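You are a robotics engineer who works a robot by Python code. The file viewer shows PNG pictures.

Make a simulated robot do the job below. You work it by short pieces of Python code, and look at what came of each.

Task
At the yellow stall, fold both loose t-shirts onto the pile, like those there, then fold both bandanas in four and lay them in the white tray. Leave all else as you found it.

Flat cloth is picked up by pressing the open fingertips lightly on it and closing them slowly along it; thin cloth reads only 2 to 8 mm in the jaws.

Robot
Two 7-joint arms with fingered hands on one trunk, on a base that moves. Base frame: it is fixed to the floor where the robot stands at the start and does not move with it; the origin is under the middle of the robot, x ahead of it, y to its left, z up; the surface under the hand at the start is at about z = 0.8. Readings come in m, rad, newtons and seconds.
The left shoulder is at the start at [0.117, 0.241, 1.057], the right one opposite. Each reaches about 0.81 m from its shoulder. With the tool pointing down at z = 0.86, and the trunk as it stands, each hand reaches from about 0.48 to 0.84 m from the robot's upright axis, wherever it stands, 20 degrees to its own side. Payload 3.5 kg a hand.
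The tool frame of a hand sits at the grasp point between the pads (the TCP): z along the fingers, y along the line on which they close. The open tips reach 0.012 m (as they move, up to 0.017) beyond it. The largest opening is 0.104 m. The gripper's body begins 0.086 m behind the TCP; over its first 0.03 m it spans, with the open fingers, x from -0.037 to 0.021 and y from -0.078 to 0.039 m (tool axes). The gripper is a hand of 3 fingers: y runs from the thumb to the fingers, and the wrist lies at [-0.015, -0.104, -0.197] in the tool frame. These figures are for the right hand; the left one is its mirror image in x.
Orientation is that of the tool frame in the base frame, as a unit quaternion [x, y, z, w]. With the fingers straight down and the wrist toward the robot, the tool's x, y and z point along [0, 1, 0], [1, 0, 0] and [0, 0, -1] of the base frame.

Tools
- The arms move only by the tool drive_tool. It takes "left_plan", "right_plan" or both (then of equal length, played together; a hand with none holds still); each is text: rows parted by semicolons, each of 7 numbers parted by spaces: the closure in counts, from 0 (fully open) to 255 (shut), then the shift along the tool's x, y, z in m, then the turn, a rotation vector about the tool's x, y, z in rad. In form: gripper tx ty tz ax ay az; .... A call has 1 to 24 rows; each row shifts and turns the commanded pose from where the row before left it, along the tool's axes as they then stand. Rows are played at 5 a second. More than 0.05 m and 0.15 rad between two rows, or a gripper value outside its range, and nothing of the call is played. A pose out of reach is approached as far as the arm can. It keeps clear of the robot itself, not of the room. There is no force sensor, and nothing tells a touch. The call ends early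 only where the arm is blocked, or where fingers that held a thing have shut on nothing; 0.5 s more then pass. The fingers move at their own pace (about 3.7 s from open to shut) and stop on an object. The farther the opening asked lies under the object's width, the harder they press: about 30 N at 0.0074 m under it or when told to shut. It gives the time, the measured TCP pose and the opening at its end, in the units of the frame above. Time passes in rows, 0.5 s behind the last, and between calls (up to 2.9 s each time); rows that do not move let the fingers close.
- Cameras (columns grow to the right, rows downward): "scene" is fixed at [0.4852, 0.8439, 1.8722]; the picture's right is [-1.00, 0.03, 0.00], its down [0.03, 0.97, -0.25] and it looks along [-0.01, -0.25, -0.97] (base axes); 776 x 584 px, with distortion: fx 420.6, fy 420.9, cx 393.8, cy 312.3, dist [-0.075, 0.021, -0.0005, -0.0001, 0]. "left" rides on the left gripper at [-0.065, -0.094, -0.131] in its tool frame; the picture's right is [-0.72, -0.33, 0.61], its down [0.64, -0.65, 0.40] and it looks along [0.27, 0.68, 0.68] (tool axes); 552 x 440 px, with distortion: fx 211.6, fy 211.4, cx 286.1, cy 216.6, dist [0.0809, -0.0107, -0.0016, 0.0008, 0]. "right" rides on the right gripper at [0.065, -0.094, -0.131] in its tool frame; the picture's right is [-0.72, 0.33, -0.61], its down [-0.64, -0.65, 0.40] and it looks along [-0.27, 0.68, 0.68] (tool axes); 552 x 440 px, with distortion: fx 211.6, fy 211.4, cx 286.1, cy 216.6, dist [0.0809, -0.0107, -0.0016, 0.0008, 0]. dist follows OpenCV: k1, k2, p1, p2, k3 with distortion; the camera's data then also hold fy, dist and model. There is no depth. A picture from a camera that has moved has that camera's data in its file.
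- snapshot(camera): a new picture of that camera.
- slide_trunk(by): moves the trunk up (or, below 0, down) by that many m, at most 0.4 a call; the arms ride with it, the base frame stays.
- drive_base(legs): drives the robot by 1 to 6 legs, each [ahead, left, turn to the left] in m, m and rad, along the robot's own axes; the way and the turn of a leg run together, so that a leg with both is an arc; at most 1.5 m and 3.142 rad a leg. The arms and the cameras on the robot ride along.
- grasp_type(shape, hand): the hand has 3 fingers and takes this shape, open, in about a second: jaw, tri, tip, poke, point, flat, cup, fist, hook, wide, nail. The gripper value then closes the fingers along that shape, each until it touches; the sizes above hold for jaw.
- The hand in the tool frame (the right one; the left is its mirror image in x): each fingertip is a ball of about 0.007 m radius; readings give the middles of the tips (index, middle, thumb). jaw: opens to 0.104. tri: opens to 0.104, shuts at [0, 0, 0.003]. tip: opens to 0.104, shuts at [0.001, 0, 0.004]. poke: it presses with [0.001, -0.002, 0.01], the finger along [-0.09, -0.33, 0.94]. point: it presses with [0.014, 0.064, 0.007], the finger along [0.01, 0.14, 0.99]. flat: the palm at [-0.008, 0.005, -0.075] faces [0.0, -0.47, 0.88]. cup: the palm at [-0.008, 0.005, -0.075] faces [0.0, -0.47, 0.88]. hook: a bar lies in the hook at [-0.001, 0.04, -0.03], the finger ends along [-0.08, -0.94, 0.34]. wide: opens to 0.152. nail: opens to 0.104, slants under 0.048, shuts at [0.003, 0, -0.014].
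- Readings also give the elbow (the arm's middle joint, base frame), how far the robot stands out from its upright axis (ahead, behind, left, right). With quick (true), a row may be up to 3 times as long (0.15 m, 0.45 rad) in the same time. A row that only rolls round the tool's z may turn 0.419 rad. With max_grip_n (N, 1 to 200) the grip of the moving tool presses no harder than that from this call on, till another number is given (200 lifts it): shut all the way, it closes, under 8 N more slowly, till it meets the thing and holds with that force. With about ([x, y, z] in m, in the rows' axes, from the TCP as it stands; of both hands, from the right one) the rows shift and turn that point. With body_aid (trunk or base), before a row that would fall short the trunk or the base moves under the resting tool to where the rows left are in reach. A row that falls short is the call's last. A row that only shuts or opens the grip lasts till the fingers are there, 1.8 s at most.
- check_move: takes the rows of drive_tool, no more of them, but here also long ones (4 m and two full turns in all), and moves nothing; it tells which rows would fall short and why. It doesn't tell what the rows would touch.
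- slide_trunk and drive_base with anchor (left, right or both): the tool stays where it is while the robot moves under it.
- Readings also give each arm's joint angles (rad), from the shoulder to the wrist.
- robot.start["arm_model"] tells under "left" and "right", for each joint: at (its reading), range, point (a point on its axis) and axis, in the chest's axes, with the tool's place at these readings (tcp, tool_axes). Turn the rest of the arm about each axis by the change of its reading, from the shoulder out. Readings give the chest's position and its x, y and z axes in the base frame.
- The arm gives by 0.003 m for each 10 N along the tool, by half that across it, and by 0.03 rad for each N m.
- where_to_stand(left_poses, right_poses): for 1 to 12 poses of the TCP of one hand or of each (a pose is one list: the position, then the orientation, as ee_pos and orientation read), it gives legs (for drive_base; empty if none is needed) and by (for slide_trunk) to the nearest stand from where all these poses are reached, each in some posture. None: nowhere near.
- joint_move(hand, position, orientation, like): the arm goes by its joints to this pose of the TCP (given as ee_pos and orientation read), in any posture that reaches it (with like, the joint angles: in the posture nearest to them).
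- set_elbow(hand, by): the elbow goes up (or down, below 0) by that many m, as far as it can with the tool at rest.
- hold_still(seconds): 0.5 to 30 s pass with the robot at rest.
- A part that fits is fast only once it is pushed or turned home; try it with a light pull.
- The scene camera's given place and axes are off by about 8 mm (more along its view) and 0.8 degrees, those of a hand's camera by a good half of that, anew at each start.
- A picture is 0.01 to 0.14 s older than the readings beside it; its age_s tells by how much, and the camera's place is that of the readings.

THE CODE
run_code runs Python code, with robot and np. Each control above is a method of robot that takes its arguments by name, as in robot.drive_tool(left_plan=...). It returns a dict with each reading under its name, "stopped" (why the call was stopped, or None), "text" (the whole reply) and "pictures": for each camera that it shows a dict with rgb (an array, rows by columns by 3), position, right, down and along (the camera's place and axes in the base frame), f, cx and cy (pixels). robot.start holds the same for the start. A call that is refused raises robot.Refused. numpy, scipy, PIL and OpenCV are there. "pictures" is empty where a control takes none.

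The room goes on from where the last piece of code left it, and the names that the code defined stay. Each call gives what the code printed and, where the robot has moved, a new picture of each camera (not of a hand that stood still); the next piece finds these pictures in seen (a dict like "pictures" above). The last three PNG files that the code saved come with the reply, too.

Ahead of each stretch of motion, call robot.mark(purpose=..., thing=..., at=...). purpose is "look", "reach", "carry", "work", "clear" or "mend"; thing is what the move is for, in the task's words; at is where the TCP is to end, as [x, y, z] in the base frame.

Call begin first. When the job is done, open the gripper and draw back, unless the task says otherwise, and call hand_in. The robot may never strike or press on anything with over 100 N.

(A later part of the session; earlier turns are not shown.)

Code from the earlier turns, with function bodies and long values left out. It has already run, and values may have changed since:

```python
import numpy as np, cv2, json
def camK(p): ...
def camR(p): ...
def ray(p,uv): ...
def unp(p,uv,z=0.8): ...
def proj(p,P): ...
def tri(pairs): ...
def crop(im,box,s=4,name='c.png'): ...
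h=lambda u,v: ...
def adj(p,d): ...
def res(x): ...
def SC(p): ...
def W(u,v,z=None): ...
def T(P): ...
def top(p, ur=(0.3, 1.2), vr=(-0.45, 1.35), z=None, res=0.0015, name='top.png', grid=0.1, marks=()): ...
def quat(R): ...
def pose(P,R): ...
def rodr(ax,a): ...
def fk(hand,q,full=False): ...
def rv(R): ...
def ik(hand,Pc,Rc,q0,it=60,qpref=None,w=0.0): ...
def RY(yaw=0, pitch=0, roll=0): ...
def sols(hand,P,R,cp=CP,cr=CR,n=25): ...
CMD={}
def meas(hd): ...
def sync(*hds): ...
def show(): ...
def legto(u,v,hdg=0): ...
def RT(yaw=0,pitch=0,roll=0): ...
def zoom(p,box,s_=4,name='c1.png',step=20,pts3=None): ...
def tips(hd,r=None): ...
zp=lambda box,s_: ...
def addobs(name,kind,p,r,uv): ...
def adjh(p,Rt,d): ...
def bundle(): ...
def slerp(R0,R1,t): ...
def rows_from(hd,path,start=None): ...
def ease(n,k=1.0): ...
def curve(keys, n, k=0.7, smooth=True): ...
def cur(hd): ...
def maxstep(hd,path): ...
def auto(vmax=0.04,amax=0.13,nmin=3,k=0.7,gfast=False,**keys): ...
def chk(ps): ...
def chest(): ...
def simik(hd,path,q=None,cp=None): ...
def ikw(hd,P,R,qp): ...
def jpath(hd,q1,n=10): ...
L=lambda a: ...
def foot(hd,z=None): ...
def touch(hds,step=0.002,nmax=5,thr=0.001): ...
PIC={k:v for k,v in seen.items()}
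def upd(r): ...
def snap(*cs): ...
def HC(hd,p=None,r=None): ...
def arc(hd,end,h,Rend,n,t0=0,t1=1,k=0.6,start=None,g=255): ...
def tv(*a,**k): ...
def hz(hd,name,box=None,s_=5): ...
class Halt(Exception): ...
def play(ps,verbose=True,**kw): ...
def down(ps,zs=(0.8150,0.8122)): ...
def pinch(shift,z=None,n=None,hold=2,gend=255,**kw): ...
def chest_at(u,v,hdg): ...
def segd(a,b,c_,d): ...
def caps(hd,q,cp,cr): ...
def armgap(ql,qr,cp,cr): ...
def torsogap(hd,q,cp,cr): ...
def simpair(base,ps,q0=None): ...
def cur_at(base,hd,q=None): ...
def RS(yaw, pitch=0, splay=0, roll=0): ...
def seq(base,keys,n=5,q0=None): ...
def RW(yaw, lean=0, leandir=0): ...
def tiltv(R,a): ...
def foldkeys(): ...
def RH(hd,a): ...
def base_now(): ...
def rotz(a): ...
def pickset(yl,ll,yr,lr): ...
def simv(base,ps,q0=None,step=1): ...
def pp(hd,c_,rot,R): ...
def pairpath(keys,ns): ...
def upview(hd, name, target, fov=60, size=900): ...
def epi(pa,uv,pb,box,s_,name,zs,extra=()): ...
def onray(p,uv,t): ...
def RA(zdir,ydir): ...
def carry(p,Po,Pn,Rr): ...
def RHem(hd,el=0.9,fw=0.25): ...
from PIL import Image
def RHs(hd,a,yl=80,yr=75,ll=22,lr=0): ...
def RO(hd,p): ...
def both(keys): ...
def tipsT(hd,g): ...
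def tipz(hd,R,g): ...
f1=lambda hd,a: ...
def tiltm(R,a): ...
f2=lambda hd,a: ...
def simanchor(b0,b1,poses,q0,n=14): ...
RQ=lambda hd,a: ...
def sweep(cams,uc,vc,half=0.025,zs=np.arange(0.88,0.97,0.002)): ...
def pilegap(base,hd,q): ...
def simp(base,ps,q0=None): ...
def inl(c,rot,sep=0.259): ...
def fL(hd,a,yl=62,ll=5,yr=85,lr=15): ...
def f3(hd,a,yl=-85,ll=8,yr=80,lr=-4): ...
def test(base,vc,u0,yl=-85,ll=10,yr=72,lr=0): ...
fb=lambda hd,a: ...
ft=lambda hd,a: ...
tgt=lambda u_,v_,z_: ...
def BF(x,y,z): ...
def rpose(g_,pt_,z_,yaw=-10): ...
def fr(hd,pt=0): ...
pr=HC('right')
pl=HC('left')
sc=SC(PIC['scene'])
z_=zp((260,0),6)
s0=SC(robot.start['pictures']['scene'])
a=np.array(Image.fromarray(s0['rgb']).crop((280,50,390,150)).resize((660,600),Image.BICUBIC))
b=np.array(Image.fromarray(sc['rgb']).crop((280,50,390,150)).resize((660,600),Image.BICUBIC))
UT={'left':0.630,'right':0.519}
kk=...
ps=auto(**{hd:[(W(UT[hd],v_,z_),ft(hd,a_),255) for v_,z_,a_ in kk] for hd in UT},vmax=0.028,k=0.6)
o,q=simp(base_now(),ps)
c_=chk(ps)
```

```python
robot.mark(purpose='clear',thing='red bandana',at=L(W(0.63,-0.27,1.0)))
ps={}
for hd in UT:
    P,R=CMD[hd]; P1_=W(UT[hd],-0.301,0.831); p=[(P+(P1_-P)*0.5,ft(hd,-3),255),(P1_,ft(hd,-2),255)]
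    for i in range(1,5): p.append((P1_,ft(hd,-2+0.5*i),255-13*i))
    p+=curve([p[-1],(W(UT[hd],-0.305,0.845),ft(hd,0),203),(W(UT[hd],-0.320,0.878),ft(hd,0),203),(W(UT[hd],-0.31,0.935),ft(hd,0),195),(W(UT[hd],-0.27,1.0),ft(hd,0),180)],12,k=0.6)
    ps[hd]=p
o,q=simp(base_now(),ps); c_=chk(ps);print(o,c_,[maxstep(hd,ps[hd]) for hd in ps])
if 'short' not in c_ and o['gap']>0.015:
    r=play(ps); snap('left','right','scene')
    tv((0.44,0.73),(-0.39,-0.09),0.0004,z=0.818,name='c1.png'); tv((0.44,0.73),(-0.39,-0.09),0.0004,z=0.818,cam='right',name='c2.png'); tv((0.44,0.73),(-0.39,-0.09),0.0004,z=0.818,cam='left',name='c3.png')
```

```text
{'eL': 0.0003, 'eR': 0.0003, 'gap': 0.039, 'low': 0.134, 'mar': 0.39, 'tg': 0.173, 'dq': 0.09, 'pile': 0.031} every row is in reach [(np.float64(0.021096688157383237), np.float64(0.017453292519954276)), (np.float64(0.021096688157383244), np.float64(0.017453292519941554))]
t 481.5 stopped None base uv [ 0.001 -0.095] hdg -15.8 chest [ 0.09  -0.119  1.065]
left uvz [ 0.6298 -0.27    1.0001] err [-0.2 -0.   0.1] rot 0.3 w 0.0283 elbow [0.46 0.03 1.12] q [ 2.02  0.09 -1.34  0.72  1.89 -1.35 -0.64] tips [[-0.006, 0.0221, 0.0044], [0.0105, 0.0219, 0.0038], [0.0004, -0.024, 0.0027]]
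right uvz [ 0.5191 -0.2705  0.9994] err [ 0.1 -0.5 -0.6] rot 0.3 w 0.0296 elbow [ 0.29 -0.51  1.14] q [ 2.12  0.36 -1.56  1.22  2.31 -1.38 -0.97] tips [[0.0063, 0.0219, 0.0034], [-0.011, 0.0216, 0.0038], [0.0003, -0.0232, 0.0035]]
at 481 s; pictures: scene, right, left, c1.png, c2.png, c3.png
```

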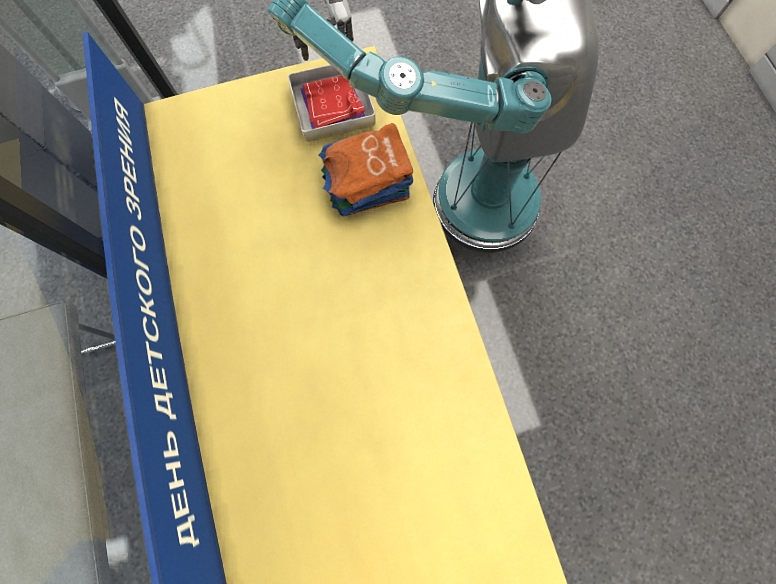

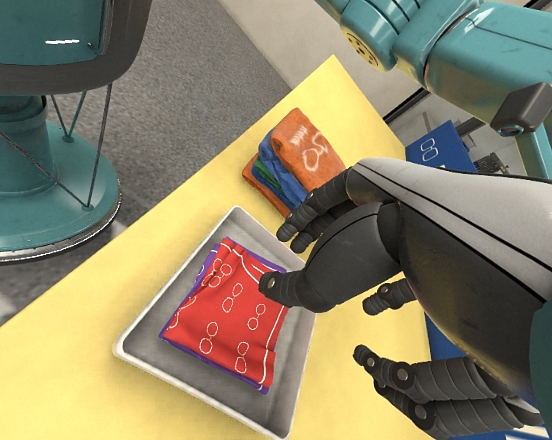

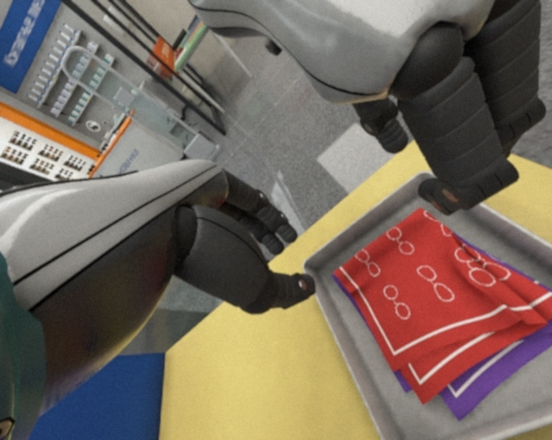

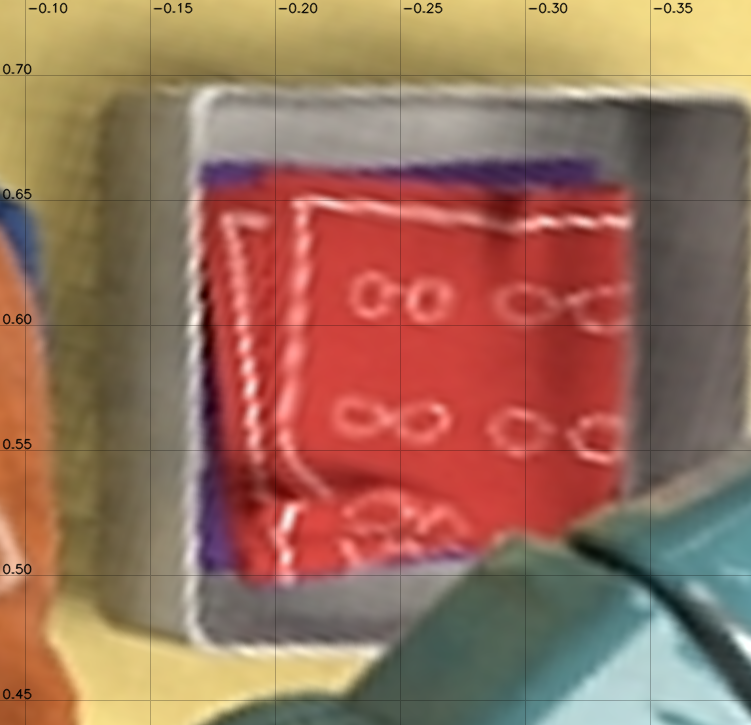

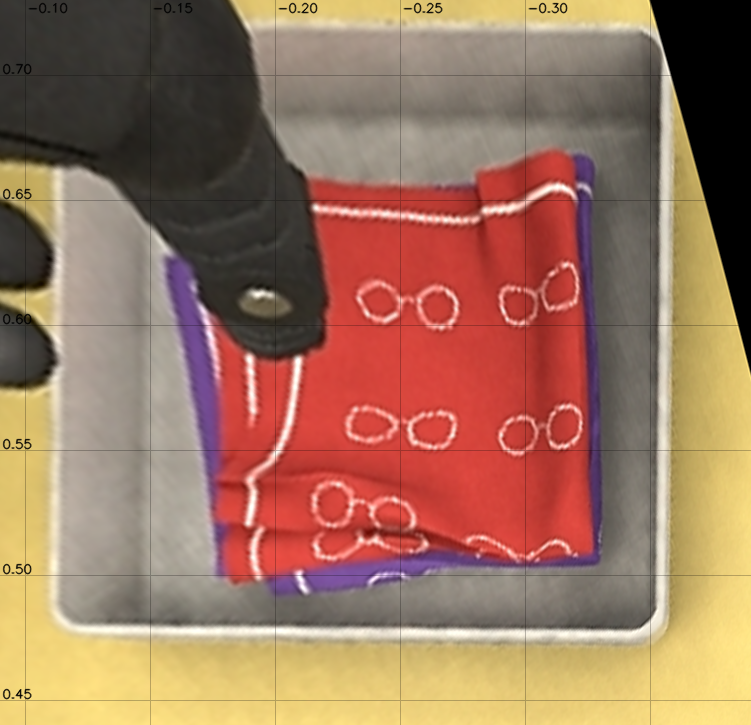

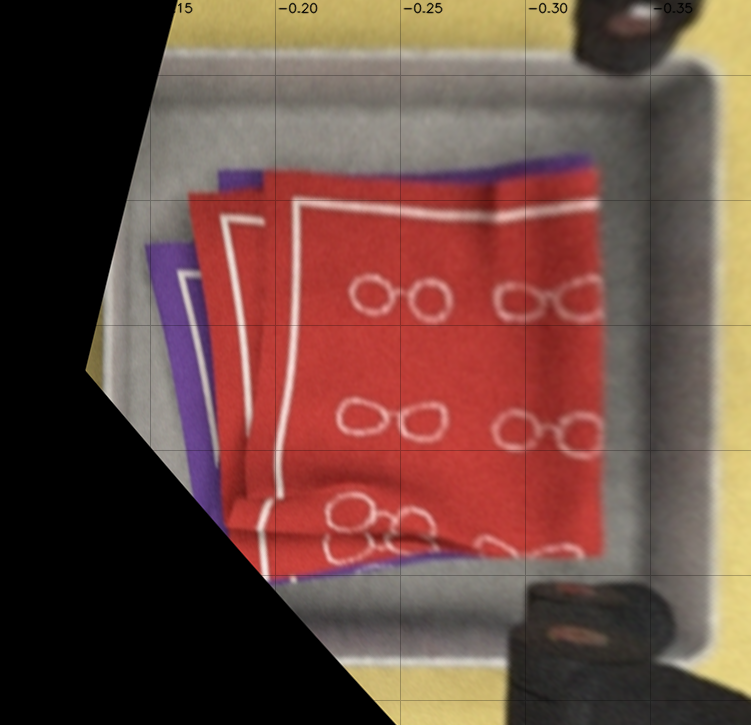

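```python
robot.mark(purpose='clear',thing='hands away from the stall',at=L(W(0.33,-0.10,1.04)))
bh=base_now()
ps=auto(left=[(W(0.60,-0.16,1.03),RT(-55,5),90),(BF(0.56,0.16,1.04),RT(bh[2]-15,12),0)],right=[(W(0.50,-0.34,1.03),RT(45,5),90),(BF(0.56,-0.16,1.04),RT(bh[2]+15,12),0)],amax=0.13)
o,q=simp(base_now(),ps); c_=chk(ps);print(o,c_,len(ps['left']))
if 'short' not in c_ and o['pile']>0.03 and o['gap']>0.015:
    r=play(ps,verbose=False)
    r=upd(robot.drive_base(legs=[legto(-0.27,-0.06,-10)])); sync(); show()
    snap('scene','left','right'); sc=SC(PIC['scene'])
    a=np.array(Image.fromarray(s0['rgb']).crop((275,45,425,230)).resize((600,740),Image.BICUBIC)); b=np.array(Image.fromarray(sc['rgb']).crop((275,45,425,230)).resize((600,740),Image.BICUBIC))
    Image.fromarray(np.hstack([a,b])).save('c1.png')
    upview('left','c2.png',W(0.57,-0.03,0.87),fov=65,size=800)
```

```text
{'eL': 0.0002, 'eR': 0.0002, 'gap': 0.039, 'low': 0.204, 'mar': 0.3, 'tg': 0.161, 'dq': 0.17, 'pile': 0.086} every row is in reach 18
t 487.8 stopped None base uv [-0.273 -0.055] hdg -9.7 chest [-0.18  -0.073  1.065]
left uvz [0.3073 0.0012 1.0406] err [0. 0. 0.] rot 0.0 w 0.1009 elbow [0.11 0.34 1.15] q [ 2.26  0.87 -1.54  2.05  1.28 -1.26  1.  ] tips [[-0.006, 0.0567, 0.0035], [0.0113, 0.0582, 0.0041], [0.0006, -0.0601, 0.0024]]
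right uvz [ 0.2535 -0.3139  1.0401] err [0. 0. 0.] rot 0.0 w 0.0994 elbow [-0.08 -0.55  1.21] q [ 2.64  0.85 -1.99  2.06  1.39 -1.    1.06] tips [[0.006, 0.0542, 0.004], [-0.0109, 0.0586, 0.0042], [-0.0003, -0.0593, 0.0007]]
at 488 s; pictures: scene, right, left, c1.png, c2.png
```

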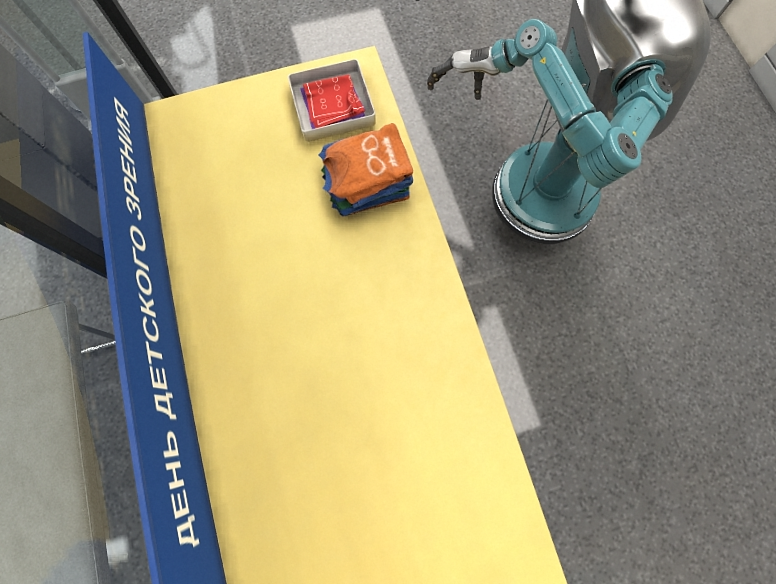

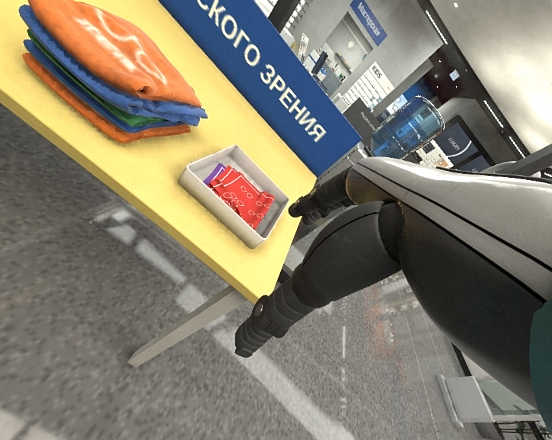

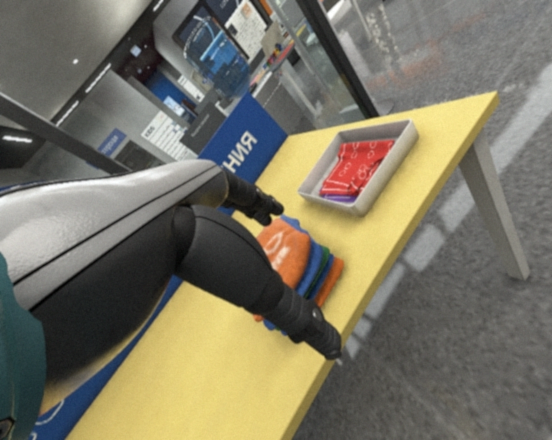

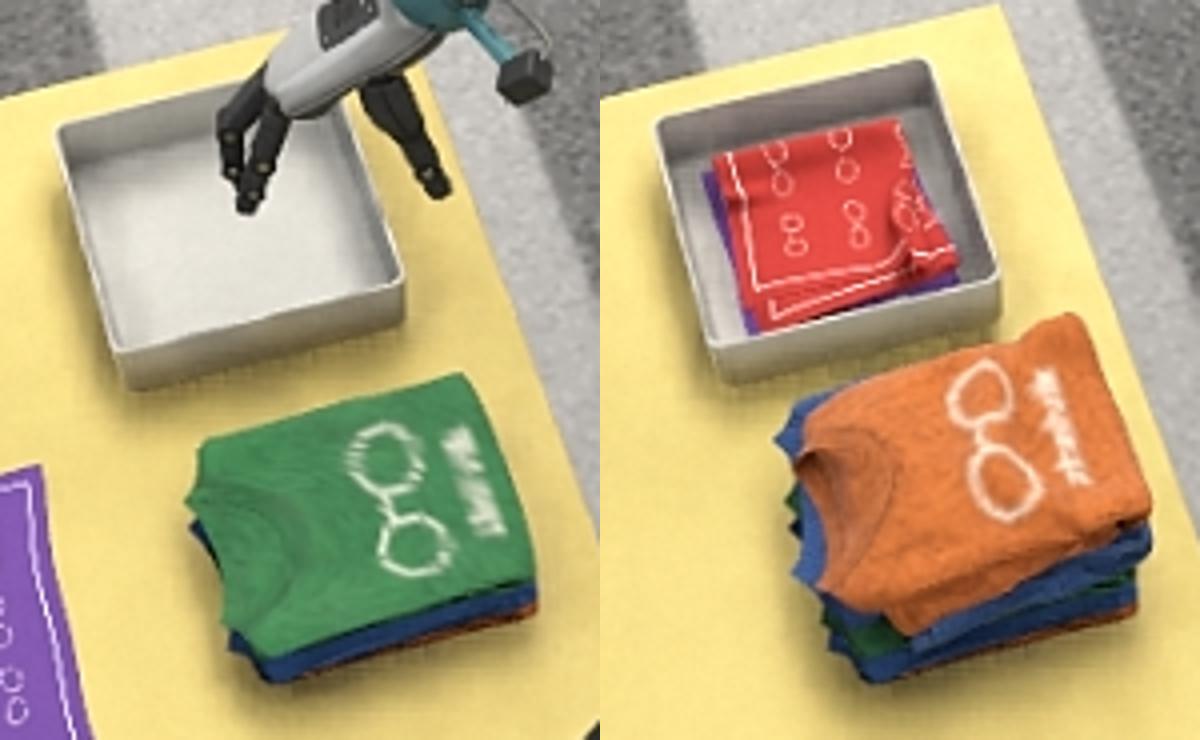

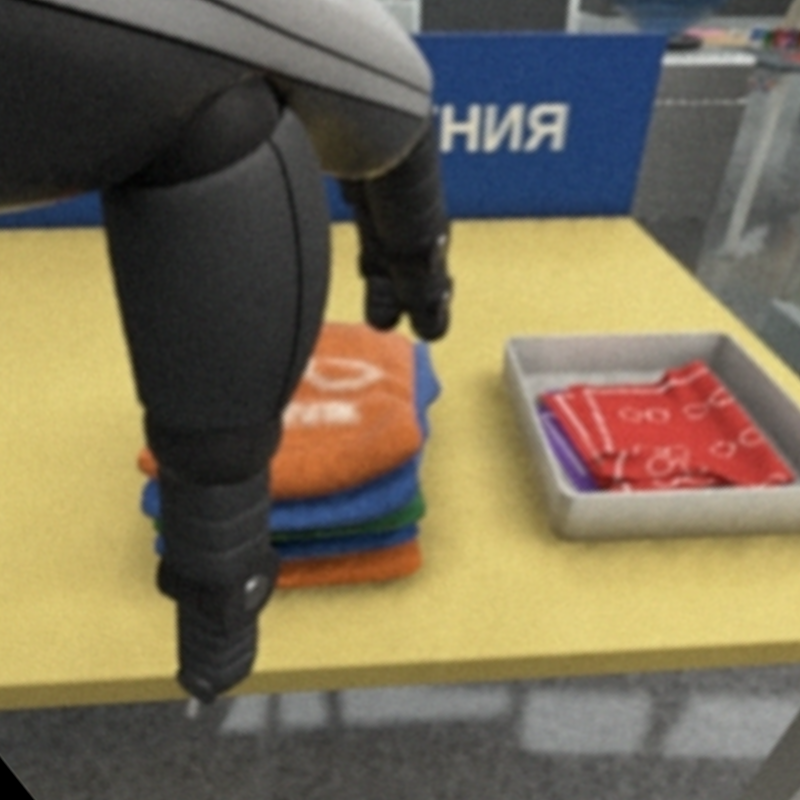

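Request:
hand_in()

```text
Handed in.
```

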